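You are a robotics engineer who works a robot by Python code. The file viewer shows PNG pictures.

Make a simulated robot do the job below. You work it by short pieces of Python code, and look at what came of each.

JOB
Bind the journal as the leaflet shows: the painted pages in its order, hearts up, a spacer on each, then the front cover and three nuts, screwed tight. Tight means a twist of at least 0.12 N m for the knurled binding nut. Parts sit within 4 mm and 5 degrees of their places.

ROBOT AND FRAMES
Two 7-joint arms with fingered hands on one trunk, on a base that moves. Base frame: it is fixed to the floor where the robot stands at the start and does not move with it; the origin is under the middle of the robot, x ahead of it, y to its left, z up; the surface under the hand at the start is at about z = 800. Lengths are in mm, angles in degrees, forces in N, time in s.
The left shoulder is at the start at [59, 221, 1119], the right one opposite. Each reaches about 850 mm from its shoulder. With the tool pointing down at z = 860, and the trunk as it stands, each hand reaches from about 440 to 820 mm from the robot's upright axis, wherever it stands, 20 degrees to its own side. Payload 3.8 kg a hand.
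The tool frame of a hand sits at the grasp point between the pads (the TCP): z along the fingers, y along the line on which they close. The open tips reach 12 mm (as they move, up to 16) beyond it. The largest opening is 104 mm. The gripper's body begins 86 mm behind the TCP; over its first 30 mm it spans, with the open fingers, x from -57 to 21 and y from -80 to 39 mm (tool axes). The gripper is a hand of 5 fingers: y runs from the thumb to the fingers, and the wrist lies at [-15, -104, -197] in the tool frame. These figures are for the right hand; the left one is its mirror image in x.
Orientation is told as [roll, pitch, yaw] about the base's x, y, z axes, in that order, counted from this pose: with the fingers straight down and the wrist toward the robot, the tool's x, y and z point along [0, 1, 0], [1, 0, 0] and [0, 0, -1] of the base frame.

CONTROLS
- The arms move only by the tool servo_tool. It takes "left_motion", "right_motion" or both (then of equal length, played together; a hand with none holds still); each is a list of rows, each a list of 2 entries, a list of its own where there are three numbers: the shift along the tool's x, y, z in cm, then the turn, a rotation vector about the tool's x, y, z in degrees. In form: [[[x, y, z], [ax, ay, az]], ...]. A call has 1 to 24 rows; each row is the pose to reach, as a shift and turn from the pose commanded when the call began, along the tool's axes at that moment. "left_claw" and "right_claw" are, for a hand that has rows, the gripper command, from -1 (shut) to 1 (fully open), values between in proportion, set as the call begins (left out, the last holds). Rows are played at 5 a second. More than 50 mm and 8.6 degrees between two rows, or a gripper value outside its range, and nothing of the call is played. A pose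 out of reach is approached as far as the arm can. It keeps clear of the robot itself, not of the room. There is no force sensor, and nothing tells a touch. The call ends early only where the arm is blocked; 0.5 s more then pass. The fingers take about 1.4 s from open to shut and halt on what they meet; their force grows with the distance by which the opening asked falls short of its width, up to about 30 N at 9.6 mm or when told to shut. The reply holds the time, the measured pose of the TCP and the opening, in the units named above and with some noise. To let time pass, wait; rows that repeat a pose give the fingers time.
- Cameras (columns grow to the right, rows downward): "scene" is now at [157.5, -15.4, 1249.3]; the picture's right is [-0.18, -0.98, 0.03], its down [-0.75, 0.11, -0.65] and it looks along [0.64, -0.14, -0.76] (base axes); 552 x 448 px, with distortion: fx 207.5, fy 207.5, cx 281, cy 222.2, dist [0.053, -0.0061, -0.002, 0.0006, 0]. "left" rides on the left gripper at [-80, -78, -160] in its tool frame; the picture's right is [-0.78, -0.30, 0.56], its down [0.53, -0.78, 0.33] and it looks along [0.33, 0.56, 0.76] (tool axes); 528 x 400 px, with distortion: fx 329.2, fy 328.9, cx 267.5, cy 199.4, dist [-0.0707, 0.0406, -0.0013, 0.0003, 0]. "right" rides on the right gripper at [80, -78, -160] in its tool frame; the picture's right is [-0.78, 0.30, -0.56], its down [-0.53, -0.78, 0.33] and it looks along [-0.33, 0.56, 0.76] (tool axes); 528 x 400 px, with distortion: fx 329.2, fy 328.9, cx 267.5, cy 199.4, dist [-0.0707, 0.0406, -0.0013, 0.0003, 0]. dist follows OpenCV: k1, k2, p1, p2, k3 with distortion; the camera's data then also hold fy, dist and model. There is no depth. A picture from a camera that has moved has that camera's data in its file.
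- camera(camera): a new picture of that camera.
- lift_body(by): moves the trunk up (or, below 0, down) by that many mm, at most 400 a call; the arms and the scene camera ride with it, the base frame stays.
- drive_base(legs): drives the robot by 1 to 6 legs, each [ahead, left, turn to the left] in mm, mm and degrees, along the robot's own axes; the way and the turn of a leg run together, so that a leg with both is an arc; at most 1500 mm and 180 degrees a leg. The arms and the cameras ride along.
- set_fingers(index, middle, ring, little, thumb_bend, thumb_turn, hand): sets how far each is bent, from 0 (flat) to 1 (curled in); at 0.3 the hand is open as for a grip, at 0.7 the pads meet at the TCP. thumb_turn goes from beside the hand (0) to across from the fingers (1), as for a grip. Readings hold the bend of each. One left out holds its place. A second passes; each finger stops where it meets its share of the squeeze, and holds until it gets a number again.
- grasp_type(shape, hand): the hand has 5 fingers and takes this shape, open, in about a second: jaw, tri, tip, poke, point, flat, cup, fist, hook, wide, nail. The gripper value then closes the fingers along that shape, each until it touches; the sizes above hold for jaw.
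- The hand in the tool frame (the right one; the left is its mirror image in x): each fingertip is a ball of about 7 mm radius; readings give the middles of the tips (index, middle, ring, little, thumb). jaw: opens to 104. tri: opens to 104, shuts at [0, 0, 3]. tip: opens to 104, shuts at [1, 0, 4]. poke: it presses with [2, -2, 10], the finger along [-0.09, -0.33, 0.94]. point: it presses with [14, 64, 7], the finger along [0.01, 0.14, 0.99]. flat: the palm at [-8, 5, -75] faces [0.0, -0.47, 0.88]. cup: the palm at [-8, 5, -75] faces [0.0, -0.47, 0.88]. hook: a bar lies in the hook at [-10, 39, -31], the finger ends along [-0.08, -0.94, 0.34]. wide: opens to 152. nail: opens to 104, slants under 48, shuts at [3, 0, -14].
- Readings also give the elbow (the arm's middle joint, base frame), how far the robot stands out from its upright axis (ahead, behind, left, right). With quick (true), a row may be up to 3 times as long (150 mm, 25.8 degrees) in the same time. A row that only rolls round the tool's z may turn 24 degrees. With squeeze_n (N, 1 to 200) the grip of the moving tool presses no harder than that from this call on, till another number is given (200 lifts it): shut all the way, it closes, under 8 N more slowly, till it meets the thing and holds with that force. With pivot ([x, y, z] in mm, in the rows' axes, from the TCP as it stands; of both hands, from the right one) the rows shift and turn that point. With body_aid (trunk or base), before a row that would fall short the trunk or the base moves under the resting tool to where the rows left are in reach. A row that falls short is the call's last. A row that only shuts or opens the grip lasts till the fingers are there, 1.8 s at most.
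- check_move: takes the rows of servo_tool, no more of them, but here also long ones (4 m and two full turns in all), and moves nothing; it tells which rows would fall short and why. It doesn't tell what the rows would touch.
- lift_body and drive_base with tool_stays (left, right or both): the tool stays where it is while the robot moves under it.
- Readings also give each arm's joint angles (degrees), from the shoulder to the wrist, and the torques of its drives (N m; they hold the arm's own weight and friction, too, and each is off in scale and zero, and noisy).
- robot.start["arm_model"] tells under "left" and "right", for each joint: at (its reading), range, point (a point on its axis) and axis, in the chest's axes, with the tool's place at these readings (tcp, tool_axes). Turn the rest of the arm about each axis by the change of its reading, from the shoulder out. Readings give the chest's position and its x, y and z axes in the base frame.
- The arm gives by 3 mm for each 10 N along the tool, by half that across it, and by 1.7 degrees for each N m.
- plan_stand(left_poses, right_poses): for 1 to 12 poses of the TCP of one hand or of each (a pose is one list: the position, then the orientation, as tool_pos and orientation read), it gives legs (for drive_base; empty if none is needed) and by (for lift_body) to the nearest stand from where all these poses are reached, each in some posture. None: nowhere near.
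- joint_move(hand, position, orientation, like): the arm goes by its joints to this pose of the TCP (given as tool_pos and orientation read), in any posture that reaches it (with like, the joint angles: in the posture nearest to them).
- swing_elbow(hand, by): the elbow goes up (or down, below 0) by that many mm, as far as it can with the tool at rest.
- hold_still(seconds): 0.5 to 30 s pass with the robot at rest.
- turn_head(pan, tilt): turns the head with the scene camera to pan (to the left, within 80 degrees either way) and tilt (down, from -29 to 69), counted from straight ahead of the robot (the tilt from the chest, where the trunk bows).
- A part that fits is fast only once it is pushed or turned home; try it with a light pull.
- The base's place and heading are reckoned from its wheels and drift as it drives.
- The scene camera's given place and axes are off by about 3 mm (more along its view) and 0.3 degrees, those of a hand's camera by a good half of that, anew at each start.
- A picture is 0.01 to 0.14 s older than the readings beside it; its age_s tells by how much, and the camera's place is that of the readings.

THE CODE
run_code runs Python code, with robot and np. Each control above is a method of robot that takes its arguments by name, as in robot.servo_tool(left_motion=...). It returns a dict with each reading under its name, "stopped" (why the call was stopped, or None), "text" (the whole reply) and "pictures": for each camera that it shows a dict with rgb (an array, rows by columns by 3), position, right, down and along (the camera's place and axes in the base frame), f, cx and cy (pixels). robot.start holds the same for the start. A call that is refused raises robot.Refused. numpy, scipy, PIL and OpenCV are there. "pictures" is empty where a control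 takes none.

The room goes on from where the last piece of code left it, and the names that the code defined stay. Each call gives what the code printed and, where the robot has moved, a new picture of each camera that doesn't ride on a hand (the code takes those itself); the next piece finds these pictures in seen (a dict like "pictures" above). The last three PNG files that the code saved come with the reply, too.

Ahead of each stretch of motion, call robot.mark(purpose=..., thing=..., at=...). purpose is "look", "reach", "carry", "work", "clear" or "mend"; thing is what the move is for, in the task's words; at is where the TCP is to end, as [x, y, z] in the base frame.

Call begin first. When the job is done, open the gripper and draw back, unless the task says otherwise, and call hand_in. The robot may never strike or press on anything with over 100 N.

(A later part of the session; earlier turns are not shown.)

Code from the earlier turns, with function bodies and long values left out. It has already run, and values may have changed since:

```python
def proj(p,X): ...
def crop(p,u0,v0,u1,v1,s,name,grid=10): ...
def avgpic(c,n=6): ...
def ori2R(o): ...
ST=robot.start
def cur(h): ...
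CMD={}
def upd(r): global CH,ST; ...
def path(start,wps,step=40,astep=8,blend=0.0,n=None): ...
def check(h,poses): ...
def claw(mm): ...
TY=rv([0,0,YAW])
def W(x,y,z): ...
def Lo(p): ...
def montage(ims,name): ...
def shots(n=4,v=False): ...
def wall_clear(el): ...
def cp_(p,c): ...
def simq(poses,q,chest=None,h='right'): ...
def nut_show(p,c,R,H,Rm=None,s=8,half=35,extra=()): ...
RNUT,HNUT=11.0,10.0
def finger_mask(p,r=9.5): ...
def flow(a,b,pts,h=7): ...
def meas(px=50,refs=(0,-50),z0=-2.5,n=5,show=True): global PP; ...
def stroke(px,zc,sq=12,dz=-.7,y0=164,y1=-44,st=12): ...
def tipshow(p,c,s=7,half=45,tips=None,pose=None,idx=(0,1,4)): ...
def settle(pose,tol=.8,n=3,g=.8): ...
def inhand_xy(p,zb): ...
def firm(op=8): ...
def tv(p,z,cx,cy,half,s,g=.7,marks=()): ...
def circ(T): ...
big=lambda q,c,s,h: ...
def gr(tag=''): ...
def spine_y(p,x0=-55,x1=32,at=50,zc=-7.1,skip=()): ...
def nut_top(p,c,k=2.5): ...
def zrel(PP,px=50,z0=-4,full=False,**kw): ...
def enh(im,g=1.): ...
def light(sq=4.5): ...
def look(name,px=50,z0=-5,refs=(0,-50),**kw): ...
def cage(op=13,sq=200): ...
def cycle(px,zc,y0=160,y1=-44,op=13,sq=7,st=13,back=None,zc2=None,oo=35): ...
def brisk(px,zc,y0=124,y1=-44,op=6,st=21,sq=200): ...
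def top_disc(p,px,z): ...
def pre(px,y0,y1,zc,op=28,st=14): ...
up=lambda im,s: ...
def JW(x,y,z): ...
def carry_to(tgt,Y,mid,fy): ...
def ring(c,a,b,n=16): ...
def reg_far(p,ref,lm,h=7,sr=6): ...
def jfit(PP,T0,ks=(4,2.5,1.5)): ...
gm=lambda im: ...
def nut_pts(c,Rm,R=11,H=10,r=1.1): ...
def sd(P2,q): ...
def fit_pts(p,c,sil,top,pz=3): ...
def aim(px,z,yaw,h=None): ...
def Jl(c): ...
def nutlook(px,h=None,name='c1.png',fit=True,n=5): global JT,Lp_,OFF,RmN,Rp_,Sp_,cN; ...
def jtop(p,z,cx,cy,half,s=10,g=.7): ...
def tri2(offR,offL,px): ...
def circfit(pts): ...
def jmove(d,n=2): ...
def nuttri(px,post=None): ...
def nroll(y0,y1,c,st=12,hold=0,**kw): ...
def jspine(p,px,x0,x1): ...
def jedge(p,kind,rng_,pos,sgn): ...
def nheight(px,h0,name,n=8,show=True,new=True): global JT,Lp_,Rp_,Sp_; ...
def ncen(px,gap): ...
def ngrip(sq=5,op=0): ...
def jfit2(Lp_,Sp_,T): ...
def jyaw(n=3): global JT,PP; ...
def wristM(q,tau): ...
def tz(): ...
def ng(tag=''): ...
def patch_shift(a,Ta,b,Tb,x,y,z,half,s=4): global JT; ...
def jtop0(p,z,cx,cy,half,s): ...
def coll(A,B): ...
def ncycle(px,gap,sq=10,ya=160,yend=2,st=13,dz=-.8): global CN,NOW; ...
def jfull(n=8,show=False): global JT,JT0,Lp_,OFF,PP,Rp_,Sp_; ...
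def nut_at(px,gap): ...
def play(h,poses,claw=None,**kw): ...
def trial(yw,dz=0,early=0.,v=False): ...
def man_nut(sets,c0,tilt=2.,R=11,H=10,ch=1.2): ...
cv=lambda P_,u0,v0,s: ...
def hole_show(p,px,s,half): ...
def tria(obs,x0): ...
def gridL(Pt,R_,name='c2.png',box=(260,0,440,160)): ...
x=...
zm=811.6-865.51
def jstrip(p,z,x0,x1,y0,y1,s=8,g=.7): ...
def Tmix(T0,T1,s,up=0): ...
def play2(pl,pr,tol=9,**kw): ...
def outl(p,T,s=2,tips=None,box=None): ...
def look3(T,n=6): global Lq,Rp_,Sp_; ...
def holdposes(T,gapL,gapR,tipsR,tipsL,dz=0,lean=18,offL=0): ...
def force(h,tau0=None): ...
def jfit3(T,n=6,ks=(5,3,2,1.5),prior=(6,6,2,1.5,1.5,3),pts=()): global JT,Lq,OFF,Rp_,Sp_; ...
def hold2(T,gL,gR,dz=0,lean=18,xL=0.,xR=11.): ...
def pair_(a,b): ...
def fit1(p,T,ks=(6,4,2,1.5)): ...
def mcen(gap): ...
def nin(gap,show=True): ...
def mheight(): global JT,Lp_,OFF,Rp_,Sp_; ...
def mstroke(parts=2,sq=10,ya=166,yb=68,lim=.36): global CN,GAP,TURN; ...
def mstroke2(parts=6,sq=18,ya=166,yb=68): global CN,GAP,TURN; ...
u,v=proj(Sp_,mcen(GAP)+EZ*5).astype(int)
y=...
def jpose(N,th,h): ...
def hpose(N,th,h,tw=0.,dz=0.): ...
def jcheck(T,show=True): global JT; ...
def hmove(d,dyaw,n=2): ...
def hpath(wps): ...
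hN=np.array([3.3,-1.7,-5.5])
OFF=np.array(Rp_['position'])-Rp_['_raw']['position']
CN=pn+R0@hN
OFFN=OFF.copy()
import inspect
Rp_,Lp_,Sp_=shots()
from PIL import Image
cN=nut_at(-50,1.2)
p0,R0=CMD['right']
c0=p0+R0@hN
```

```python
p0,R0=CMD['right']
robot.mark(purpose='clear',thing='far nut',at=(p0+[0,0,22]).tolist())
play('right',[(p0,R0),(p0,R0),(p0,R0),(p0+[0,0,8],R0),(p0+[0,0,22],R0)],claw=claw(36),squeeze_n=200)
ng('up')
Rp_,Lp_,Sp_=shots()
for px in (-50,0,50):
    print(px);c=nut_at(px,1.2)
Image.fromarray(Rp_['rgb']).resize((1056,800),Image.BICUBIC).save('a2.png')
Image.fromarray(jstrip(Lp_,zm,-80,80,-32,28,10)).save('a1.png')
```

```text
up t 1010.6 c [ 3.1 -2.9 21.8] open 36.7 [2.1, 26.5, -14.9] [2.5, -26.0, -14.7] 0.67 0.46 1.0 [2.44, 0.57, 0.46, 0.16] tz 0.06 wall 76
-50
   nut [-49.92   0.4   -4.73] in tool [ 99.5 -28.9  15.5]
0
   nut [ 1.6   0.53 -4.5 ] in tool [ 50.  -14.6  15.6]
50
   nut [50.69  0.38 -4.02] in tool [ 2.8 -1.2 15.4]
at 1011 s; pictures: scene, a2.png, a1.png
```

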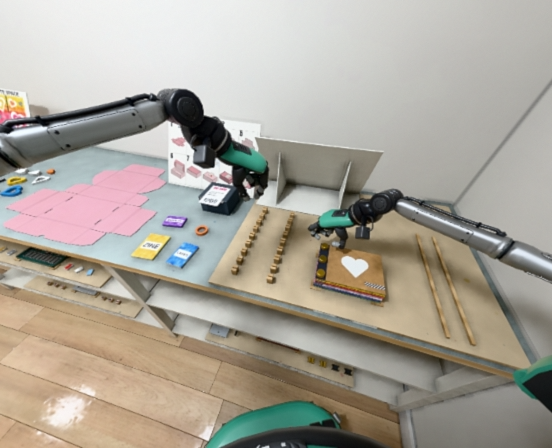

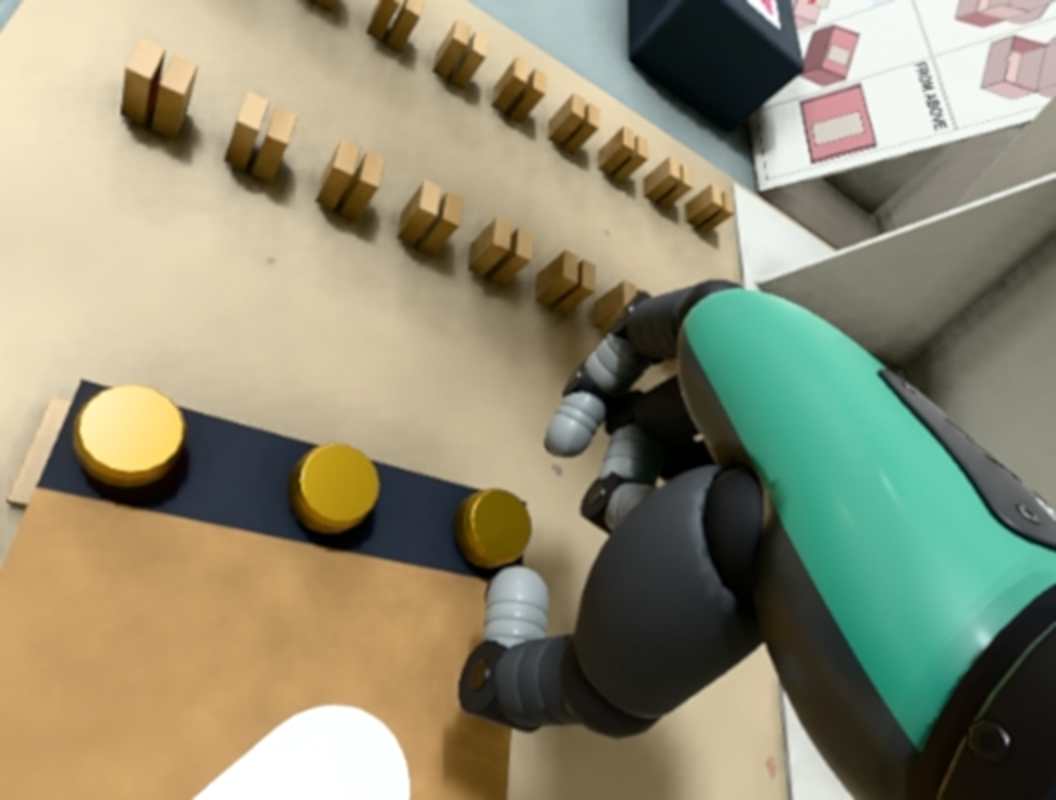

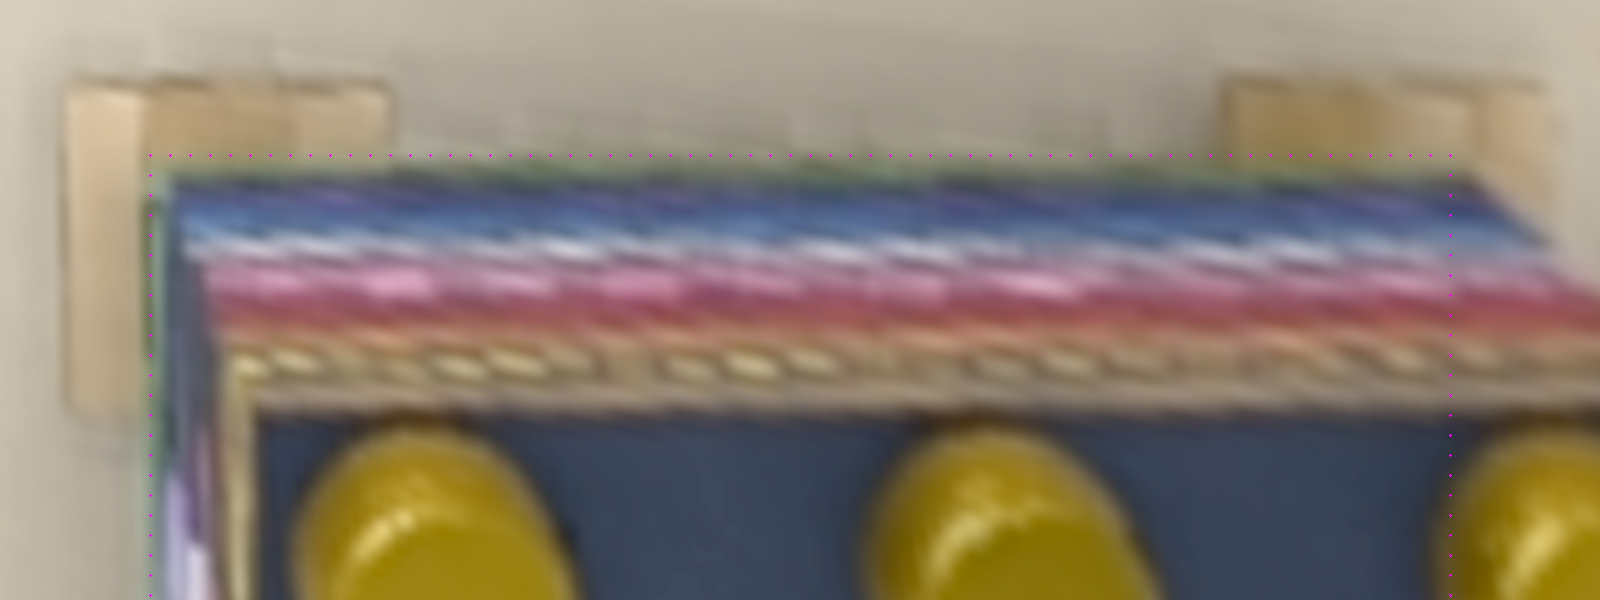

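```python
PXY=(-49.8,0.3)
R1=ori2R([0,0,97]);c1=JW(PXY[0],PXY[1],-5.9)-OFFN
p1=c1-R1@hN+[0,0,21]
ps=path(CMD['right'],[(p1,R1)],step=25,astep=7)
Q,E,t=simq(ps,ST['right_joint angles']);print(t,len(ps));print(check('right',ps))
# with the twist afterwards
ps2=ps+[(c1-R1@hN,R1)]+[(c1-ori2R([0,0,y])@hN,ori2R([0,0,y])) for y in (91,85,79,73,67)]
Q,E,t2=simq(ps2,ST['right_joint angles']);print(t2,[int(wall_clear(e)) for e in E])
if min(wall_clear(e) for e in E)>34:
    robot.mark(purpose='reach',thing='near nut',at=(c1-R1@hN).tolist())
    play('right',ps);CN=c1.copy();ng('above')
    c,h=nin(1.2)
```

```text
wall 58 table 231 err 0.0 min|j6| 51 margin [107, 83, 94, 35, 72, 58, 125] maxdq 6 4
every row is in reach
wall 38 table 228 err 0.0 min|j6| 42 margin [100, 78, 92, 26, 72, 58, 123] maxdq 10 [70, 65, 61, 58, 62, 55, 50, 45, 41, 38]
above t 1011.8 c [ 1.1 -0.  19.1] open 36.7 [2.1, 26.5, -14.9] [2.5, -26.0, -14.7] 0.67 0.46 1.0 [2.37, 0.83, 0.33, 0.12] tz -0.0 wall 57
   nut in tool [ 3.9  0.1 13.6] centre in arm axes [0.3 1.8 0. ]
at 1012 s; pictures: scene, c1.png
```

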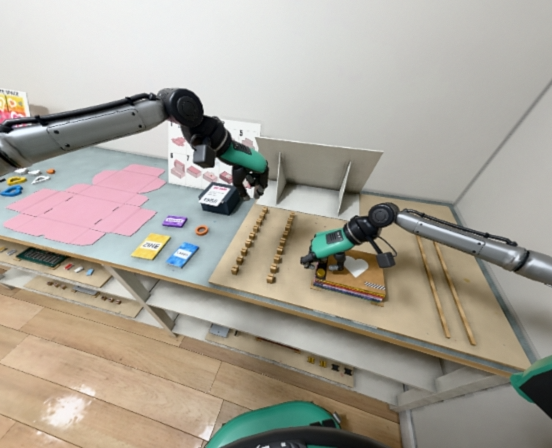

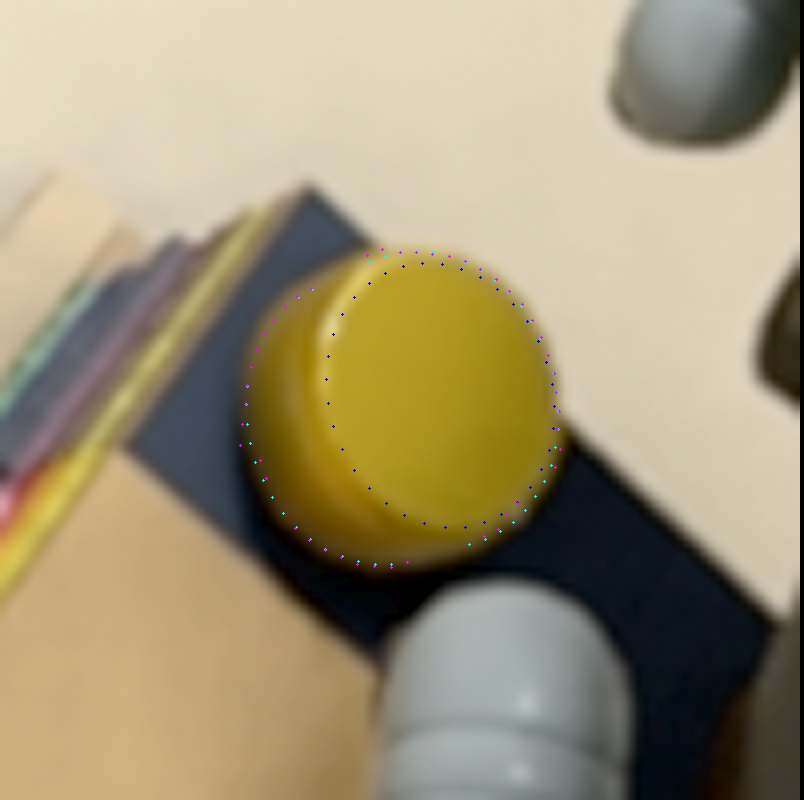

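```python
p0,R0=CMD['right']
d=R0@np.array([0.5,1.5,0])
p2=p0+d+[0,0,-20]
play('right',[(p0+d+[0,0,-10],R0),(p2,R0)]);ng('down')
c,h=nin(1.2)
```

```text
down t 1012.8 c [ 1.9 -1.1 -0.5] open 36.7 [2.1, 26.5, -14.9] [2.5, -26.0, -14.7] 0.67 0.46 1.0 [3.27, 0.69, 0.35, 0.24] tz 0.18 wall 61
   nut in tool [ 5.7  0.6 -6. ] centre in arm axes [-0.8  0.9  0. ]
at 1013 s; pictures: scene, c1.png
```

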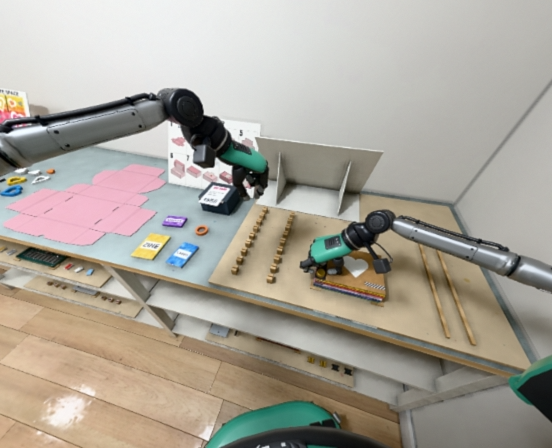

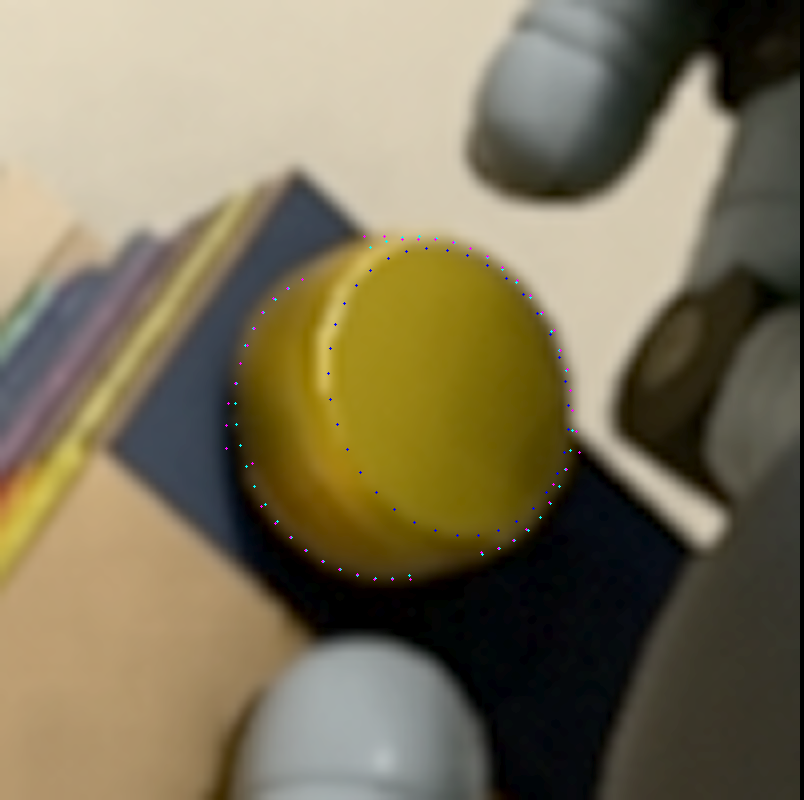

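```python
Rp_,Lp_,Sp_=shots()
c=nut_at(-50,1.2)
montage([gm(nut_show(Rp_,c,11,10,s=8,half=50)),gm(nut_show(Lp_,c,11,10,s=8,half=50))],'c1.png')
print(ST['right_orientation'],ST['right_tool_pos'],CMD['right'][0])
upd(robot.camera(camera='right'));print(ST['right_orientation'],ST['right_tool_pos'])
```

```text
nut [-49.45   0.53  -7.15] in tool [ 4.7 -0.2 -4.7]
[-0.1, -0.2, 97.3] [423.1, -51.1, 853.2] [420.52 -48.59 854.65]
[-0.1, -0.2, 97.3] [423.1, -51.1, 853.2]
at 1013 s; pictures: c1.png
```

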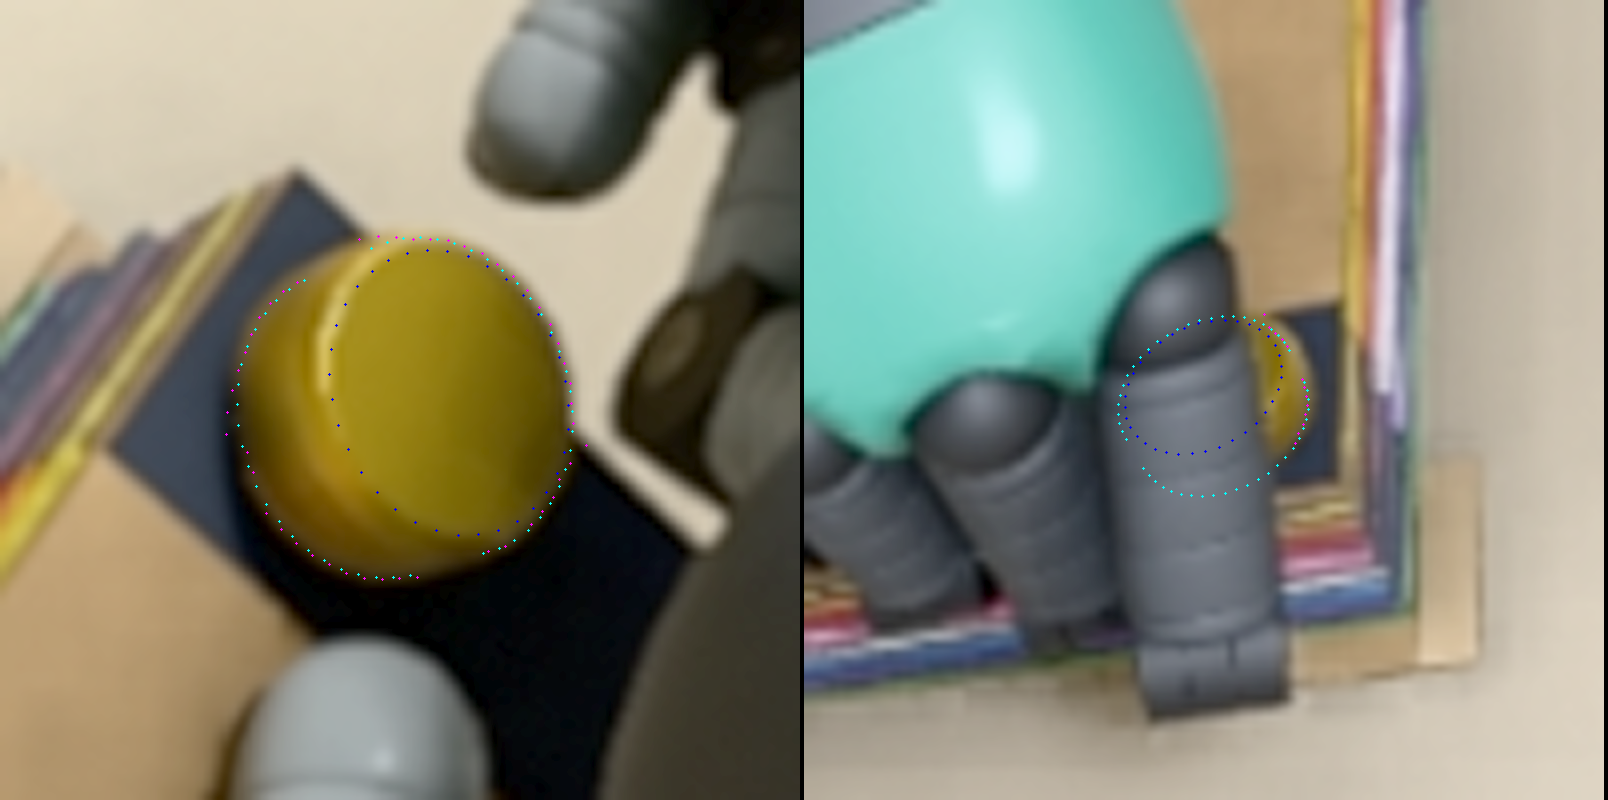

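```python
p0,R0=CMD['right']
p2=p0+R0@np.array([2.0,2.0,0])
play('right',[(p2,R0)],claw=claw(29));ng('centred')
c,h=nin(1.2,False)
if np.hypot(h[0]-3.3,h[1]+1.7)<1.8:
    robot.mark(purpose='work',thing='near nut',at=p2.tolist())
    ngrip(200,6)
    c,h=nin(1.2)
```

```text
centred t 1013.4 c [-2.1  2.   0.2] open 31.5 [1.9, 20.8, -14.9] [2.0, -21.3, -15.8] 0.71 0.5 1.0 [2.79, 0.86, 0.42, 0.13] tz 0.01 wall 61
   nut in tool [ 0.5 -2.9 -5.3] centre in arm axes [0.8 1.2 0. ]
at 1013 s; pictures: scene
```

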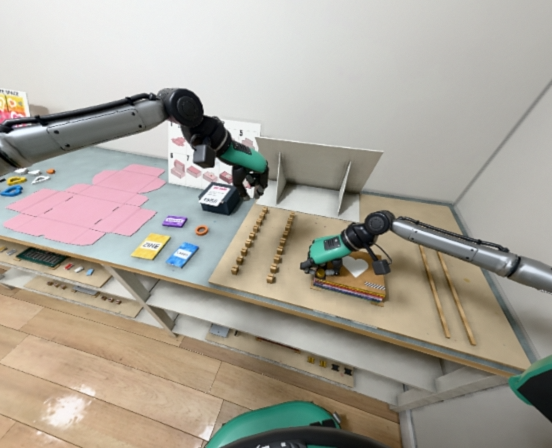

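```python
p0,R0=CMD['right']
p2=p0+R0@np.array([-2.0,-0.8,0])
play('right',[(p2,R0),(p2,R0)]);ng('centred')
c,h=nin(1.2,False)
if np.hypot(h[0]-3.0,h[1]+1.7)<1.8:
    robot.mark(purpose='work',thing='near nut',at=p2.tolist())
    ngrip(200,6)
    c,h=nin(1.2)
```

```text
centred t 1014.3 c [0.9 1.6 0.6] open 30.3 [1.7, 23.2, -13.8] [1.9, -22.5, -15.6] 0.7 0.5 1.0 [3.08, 0.71, 0.38, 0.19] tz 0.12 wall 61
   nut in tool [ 3.3 -1.2 -4.9] centre in arm axes [0.8 2.1 0. ]
 grip t 1015.4 c [ 0.2  0.7 -0.9] open 16.7 [3.3, 15.4, -13.6] [2.5, -17.6, -14.9] 0.73 0.5 1.0 [3.67, 1.2, 0.35, 0.25] tz 0.08 wall 61
   nut in tool [ 1.7  0.2 -6.4] centre in arm axes [1.5 2.7 0. ]
at 1015 s; pictures: scene, c1.png
```

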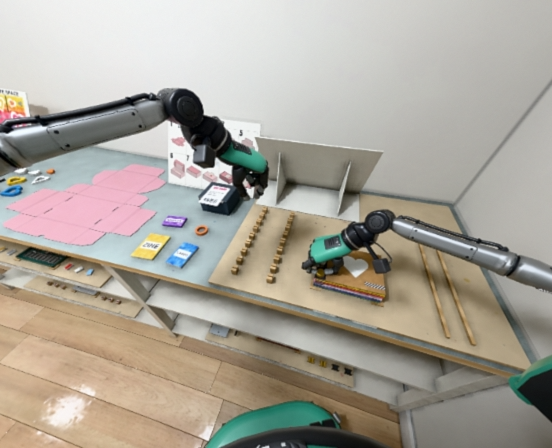

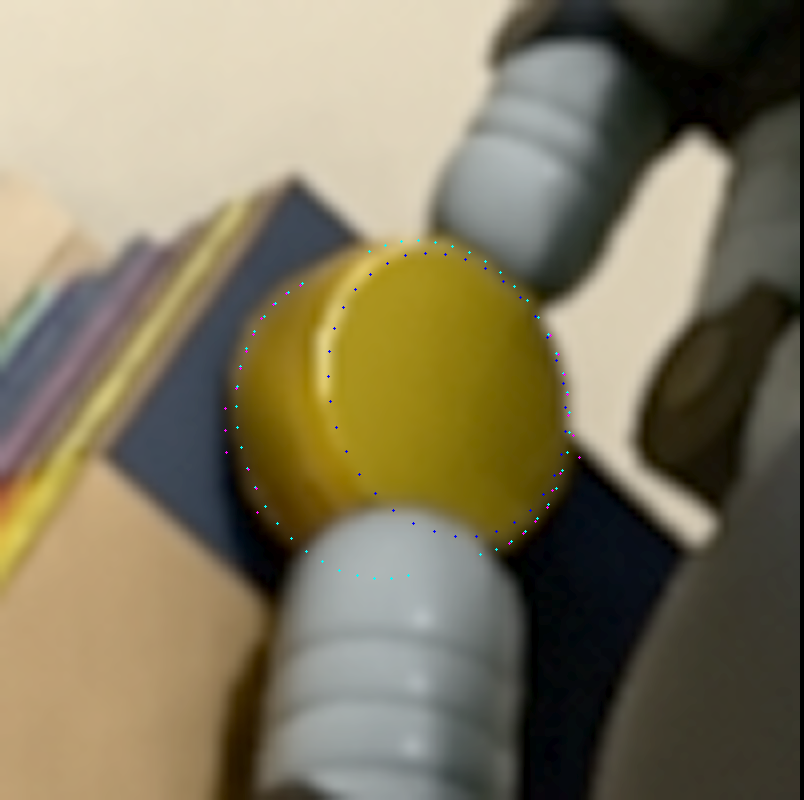

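```python
hmove((0,0,0),-12,2)
for k in range(2):
    T=ST['right_fingertips']
    if tz()>0.5 or T[0][0]-T[4][0]>6 or ST['right_opening']<12: break
    hmove((0,0,0),-6,1)
c,h=nin(1.2)
print(ST['right_orientation'])
```

```text
moved t 1016.3 c [0.2 0.5 1.1] open 15.3 [3.2, 15.3, -12.7] [-0.7, -17.6, -14.0] 0.73 0.5 1.0 [2.86, 0.28, 1.03, 0.28] tz 0.32 wall 51
moved t 1017.0 c [0.5 0.4 1.3] open 15.4 [3.2, 15.3, -12.7] [-0.7, -17.6, -14.0] 0.73 0.5 1.0 [2.73, 0.38, 0.93, 0.37] tz 0.38 wall 45
moved t 1017.8 c [2.1 0.4 1.3] open 15.0 [4.3, 15.0, -13.1] [-0.7, -17.6, -14.0] 0.73 0.5 1.0 [3.78, 0.62, 0.9, 0.58] tz 0.56 wall 41
   nut in tool [ 4.8 -1.3 -4.2] centre in arm axes [0.8 1.3 0. ]
[0.1, -0.1, 73.4]
at 1018 s; pictures: scene, c1.png
```

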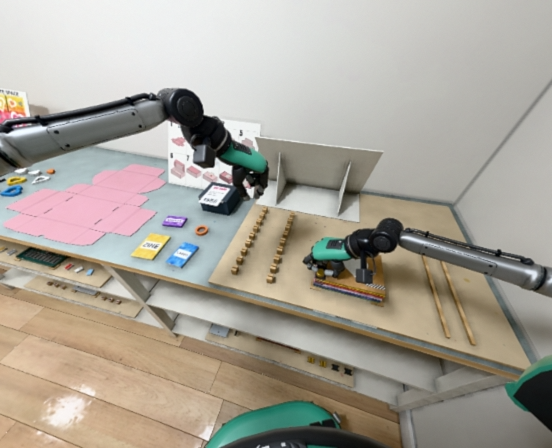

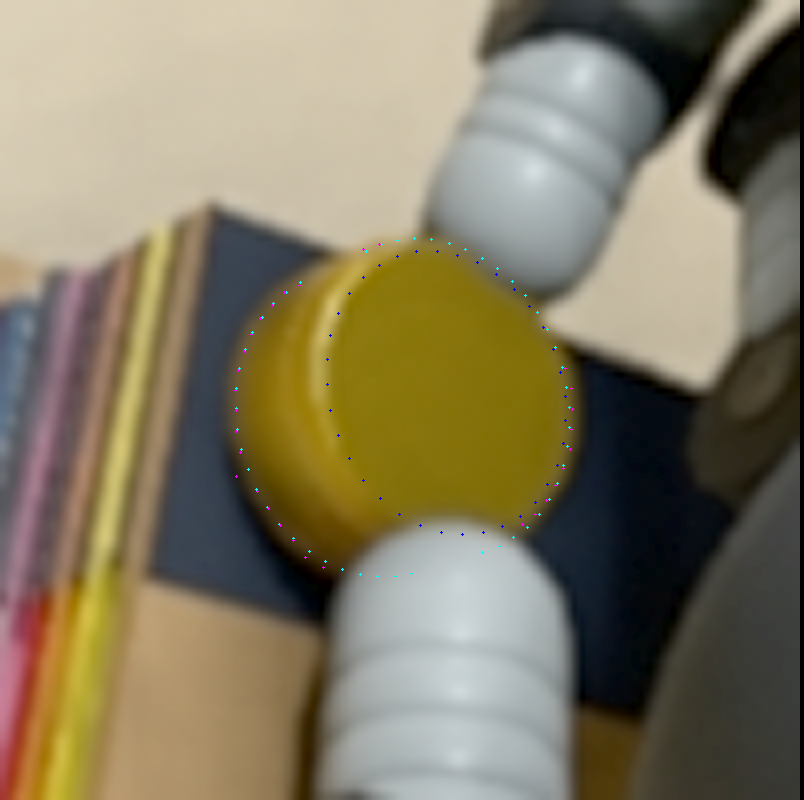

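```python
p0,R0=CMD['right']
for tgt,ori in [((430,-110,1000),[0,0,55]),((410,-140,1000),[0,0,45]),((430,-110,1000),[0,0,73]),((450,-150,1000),[0,0,50]),((440,-90,1000),[0,-15,60])]:
    ps=[(p0,R0)]*3+[(p0+[0,0,8],R0),(p0+[0,0,24],R0)]+path((p0+[0,0,24],R0),[(p0+[0,0,55],R0),(tgt,ori2R(ori))],step=32,astep=7,blend=.7)
    Q,E,t=simq(ps,ST['right_joint angles']);print(tgt,ori,len(ps),t,[int(wall_clear(e)) for e in E],check('right',ps))
```

```text
(430, -110, 1000) [0, 0, 55] 10 wall -7 table 242 err 0.0 min|j6| 43 margin [102, 57, 92, 12, 83, 65, 160] maxdq 5 [42, 42, 42, 41, 39, 33, 23, 11, 0, -7] every row is in reach
(410, -140, 1000) [0, 0, 45] 10 wall -21 table 242 err 0.0 min|j6| 42 margin [102, 45, 92, 5, 88, 67, 148] maxdq 8 [42, 42, 42, 41, 39, 31, 14, -1, -14, -21] every row is in reach
(430, -110, 1000) [0, 0, 73] 10 wall -2 table 242 err 0.0 min|j6| 43 margin [102, 60, 92, 19, 67, 62, 152] maxdq 5 [42, 42, 42, 41, 39, 34, 25, 14, 5, -2] every row is in reach
(450, -150, 1000) [0, 0, 50] 11 wall -17 table 242 err 0.0 min|j6| 43 margin [102, 50, 92, 15, 78, 67, 160] maxdq 5 [42, 42, 42, 41, 39, 33, 21, 8, -2, -10, -17] every row is in reach
(440, -90, 1000) [0, -15, 60] 10 wall -15 table 242 err 0.0 min|j6| 24 margin [102, 51, 92, 12, 77, 67, 160] maxdq 7 [42, 42, 42, 41, 39, 33, 20, 4, -7, -15] every row is in reach
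at 1018 s; pictures: scene
```

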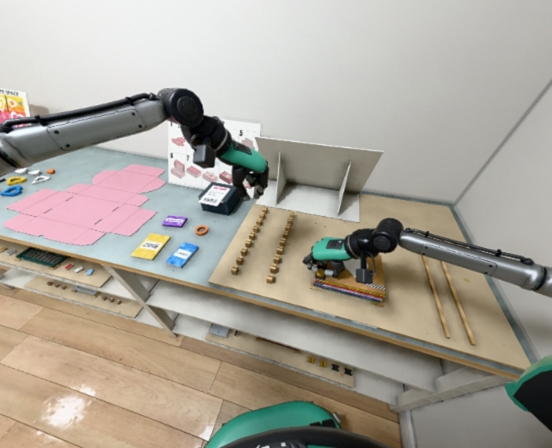

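```python
p0,R0=CMD['right']
for tgt,ori in [((430,-30,1000),[0,0,95]),((440,-20,1000),[0,0,90]),((450,-30,990),[0,0,100]),((430,-10,1000),[0,0,73]),((430,-40,990),[0,15,90]),((430,-40,990),[15,0,90]),((430,-40,990),[-15,0,90]),((420,-30,980),[0,0,105])]:
    ps=[(p0,R0)]*3+[(p0+[0,0,8],R0),(p0+[0,0,24],R0)]+path((p0+[0,0,24],R0),[(p0+[0,0,45],R0),(tgt,ori2R(ori))],step=32,astep=7,blend=.7)
    Q,E,t=simq(ps,ST['right_joint angles']);print(tgt,ori,len(ps),t,[int(wall_clear(e)) for e in E])
print(ST['left_tool_pos'],ST['left_orientation'],ST['left_joint angles'],ST['left_elbow'],ST['left_opening'])
```

```text
(430, -30, 1000) [0, 0, 95] 9 wall 38 table 242 err 0.0 min|j6| 43 margin [102, 77, 92, 24, 68, 45, 138] maxdq 7 [42, 42, 42, 41, 39, 38, 45, 56, 70]
(440, -20, 1000) [0, 0, 90] 9 wall 39 table 242 err 0.0 min|j6| 43 margin [102, 77, 92, 24, 72, 46, 144] maxdq 6 [42, 42, 42, 41, 39, 39, 48, 61, 77]
(450, -30, 990) [0, 0, 100] 10 wall 39 table 242 err 0.0 min|j6| 43 margin [102, 77, 92, 24, 66, 42, 129] maxdq 8 [42, 42, 42, 41, 39, 39, 46, 57, 70, 86]
(430, -10, 1000) [0, 0, 73] 10 wall 38 table 242 err 0.0 min|j6| 43 margin [102, 77, 92, 22, 86, 50, 160] maxdq 3 [42, 42, 42, 41, 39, 38, 42, 49, 58, 68]
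(430, -40, 990) [0, 15, 90] 9 wall 39 table 242 err 0.0 min|j6| 43 margin [102, 78, 92, 24, 80, 32, 151] maxdq 10 [42, 42, 42, 41, 39, 42, 57, 77, 101]
(430, -40, 990) [15, 0, 90] 9 wall 39 table 242 err 0.0 min|j6| 43 margin [102, 77, 92, 25, 60, 39, 141] maxdq 10 [42, 42, 42, 41, 39, 39, 49, 63, 82]
(430, -40, 990) [-15, 0, 90] 9 wall 34 table 242 err 0.0 min|j6| 43 margin [102, 74, 92, 17, 84, 59, 146] maxdq 5 [42, 42, 42, 41, 39, 36, 34, 34, 34]
(420, -30, 980) [0, 0, 105] 11 wall 38 table 242 err 0.0 min|j6| 43 margin [102, 77, 92, 24, 65, 43, 127] maxdq 7 [42, 42, 42, 41, 39, 38, 42, 48, 56, 66, 77]
[472.4, 144.3, 1061.1] [7.0, 0.9, -59.8] [96.4, 29.0, -87.2, 86.1, 101.2, -58.6, -27.7] [134.3, 402.1, 1235.3] 7.2
at 1018 s; pictures: none, as the robot has not moved
```

```python
p0,R0=CMD['right'];tgt=np.array([430,-20,1005.]);Rt=ori2R([0,0,80])
ps1=[(p0,R0)]*3+[(p0+[0,0,8],R0),(p0+[0,0,24],R0),(p0+[0,2,48],R0)]
ps2=path(ps1[-1],[(tgt,Rt)],n=5)
pl0,RL=CMD['left'];pl=path((pl0,RL),[(np.array([450,225,1065.]),RL)],n=5)
Q,E,t=simq(ps1+ps2,ST['right_joint angles']);print(t);assert min(wall_clear(e) for e in E)>34
print(simq(pl,ST['left_joint angles'],h='left')[2],check('left',pl))
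robot.mark(purpose='clear',thing='journal',at=tgt.tolist())
play('right',ps1,claw=claw(36),squeeze_n=200);ng('up')
Rp_,Lp_,Sp_=shots()
for px in (-50,0,50):
    print(px);c=nut_at(px,1.2)
Image.fromarray(Rp_['rgb']).resize((1056,800),Image.BICUBIC).save('a2.png')
Image.fromarray(Lp_['rgb']).resize((1056,800),Image.BICUBIC).save('a1.png')
play2(pl,ps2,left_claw=1,right_claw=1)
```

```text
wall 37 table 242 err 0.0 min|j6| 43 margin [102, 77, 92, 23, 78, 49, 159] maxdq 3
wall 875 table 415 err 0.0 min|j6| 58 margin [74, 55, 60, 55, 59, 53, 136] maxdq 2 every row is in reach
up t 1020.2 c [ 1.2  1.1 49.4] open 35.7 [2.0, 26.0, -12.7] [2.3, -26.1, -14.7] 0.66 0.46 1.0 [2.34, 0.38, 0.53, 0.11] tz 0.02 wall 34
-50
   nut [-49.66   0.26  -5.42] in tool [ 4.  -3.4 43.5]
0
   nut [ 0.15  0.03 -5.94] in tool [-44.8   6.9  44. ]
50
   nut [50.7  -0.89 -6.52] in tool [-94.4  16.6  44.7]
left t 1021.8 off(J) [-2.9 -2.1  0.3] 0.2 [-0.3, 58.0, 2.5] [0.0, -58.9, 1.9] [15.89, -1.07, 7.73, -0.62, 0.35, 0.54, 0.01]
right t 1021.8 off(J) [ 2.  -0.7  0.8] 0.4 [0.5, 58.4, 1.6] [-0.2, -61.1, 0.9] [7.85, 5.87, 9.1, 1.44, 0.44, 0.63, 0.13]
wall 62
at 1022 s; pictures: scene, a2.png, a1.png
```

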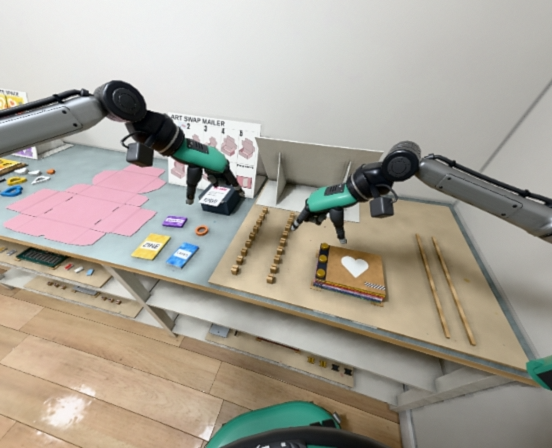

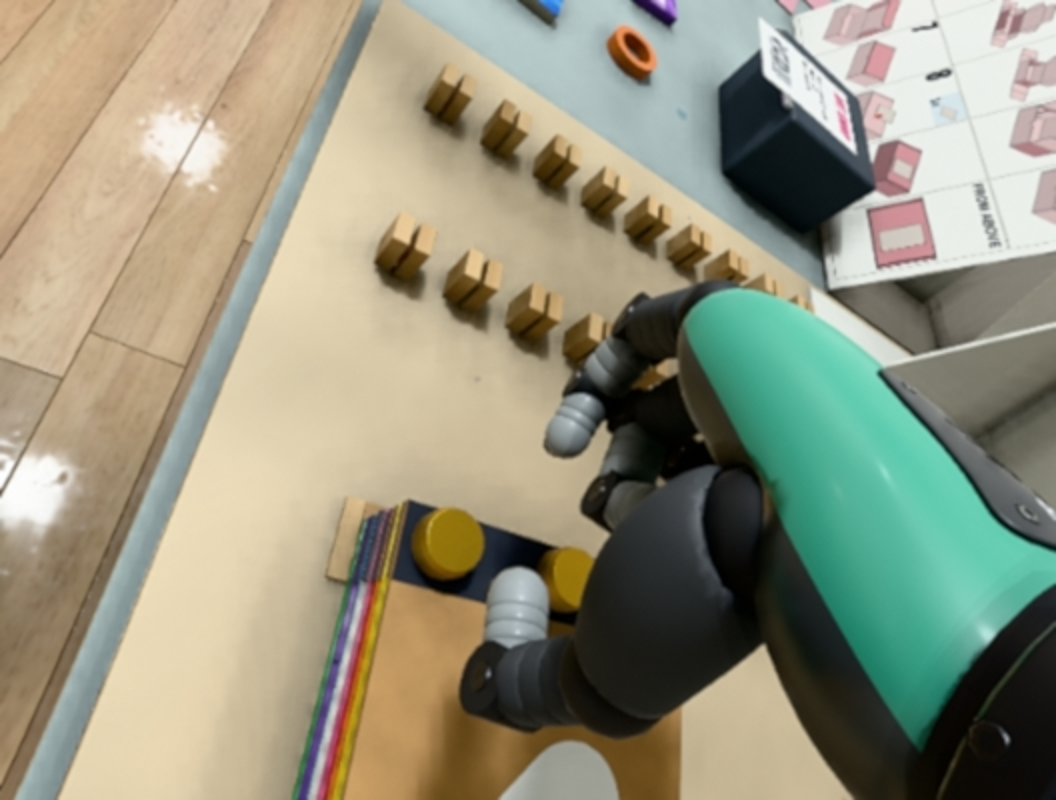

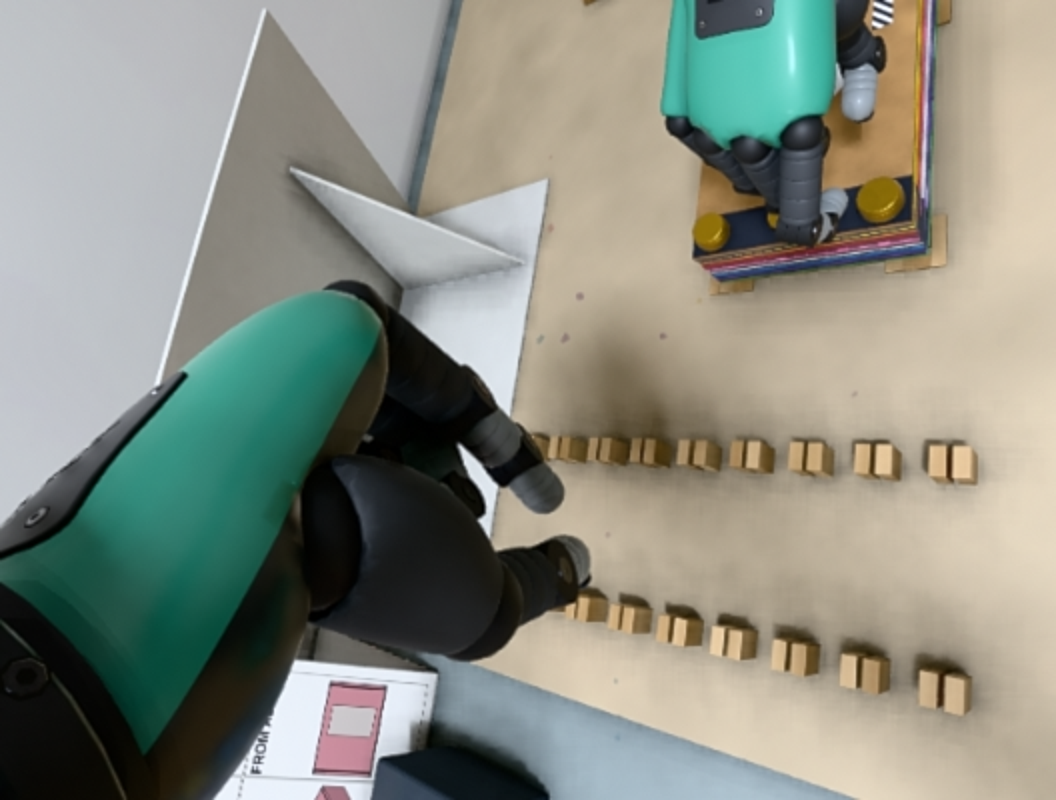

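```python
Rp_,Lp_,Sp_=shots()
Image.fromarray(Lp_['rgb']).resize((1056,800),Image.BICUBIC).save('a1.png')
Image.fromarray(jstrip(Lp_,zm,-85,100,-215,28,4)).save('a2.png')
u=proj(Sp_,JW(0,-75,-20));x,y=int(u[0]),int(u[1])
Image.fromarray(Sp_['rgb'][y-60:y+60,x-80:x+130]).resize((1260,720),Image.BICUBIC).save('a3.png')
```

```text
Traceback (most recent call last):
  File "code394", line 1, in <module>
    Rp_,Lp_,Sp_=shots()
                ~~~~~^^
  File "code37", line 25, in shots
    def shots(n=4,v=False): return cp_(avgpic('right',n),'right'),register(avgpic('left',n),'left',v),register(avgpic('scene',n),'scene',v)
                                                                  ~~~~~~~~^^^^^^^^^^^^^^^^^^^^^^^^^^^
  File "code37", line 22, in register
    s=least_squares(f,np.zeros(6),loss='cauchy');q=corr(ref,s.x);q['rgb']=p['rgb'];q.pop('_e',None)
  File "code37", line 21, in f
    def f(x): return np.r_[((proj(corr(ref,x),Xs)-U)/.15).ravel(),x[:3]/.7,x[3:]/.2]
                             ~~~~~~~~~~~~~~~~~~~~^~
ValueError: operands could not be broadcast together with shapes (0,2) (0,)
at 1022 s; pictures: none, as the robot has not moved
```

```python
Lp_=cp_(avgpic('left',4),'left');Sp_=avgpic('scene',4);Rp_=cp_(avgpic('right',4),'right')
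Image.fromarray(Lp_['rgb']).resize((1056,800),Image.BICUBIC).save('a1.png')
Image.fromarray(Rp_['rgb']).resize((1056,800),Image.BICUBIC).save('a2.png')
Image.fromarray(Sp_['rgb'][215:350,280:500]).resize((1320,810),Image.BICUBIC).save('a3.png')
```

```text
at 1022 s; pictures: a1.png, a2.png, a3.png
```

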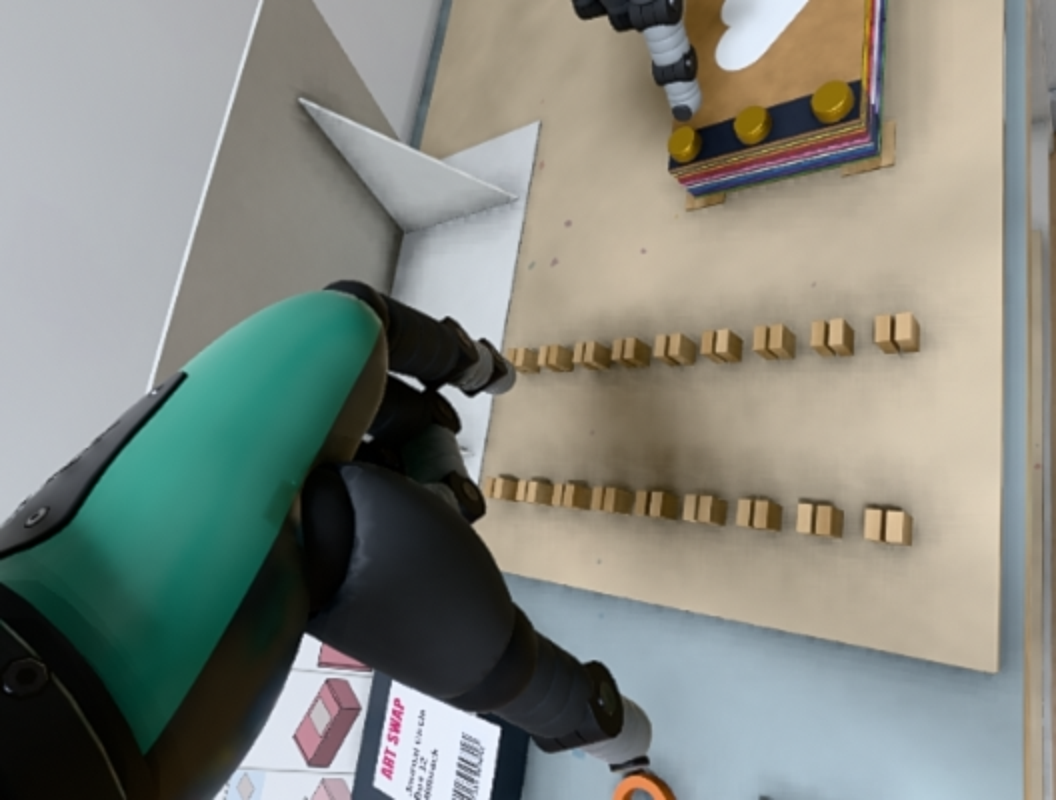

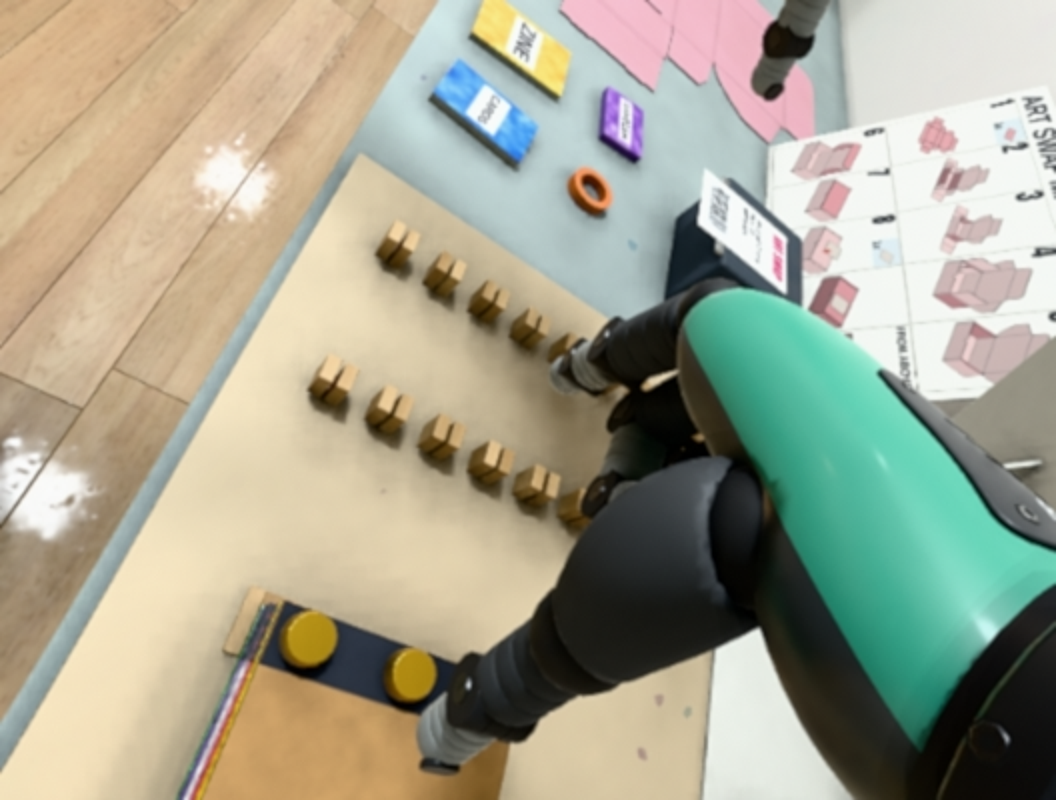

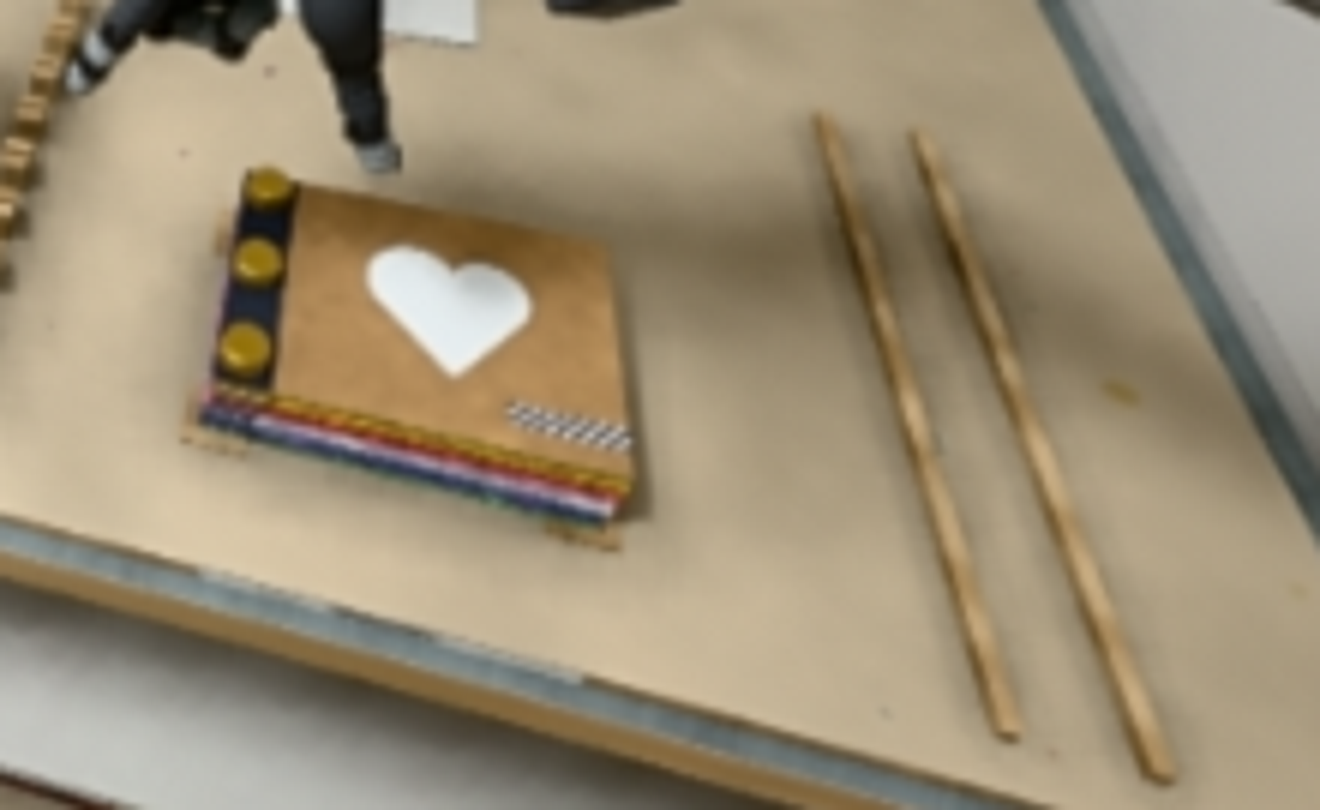

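Request:
hand_in()

```text
Handed in.
```

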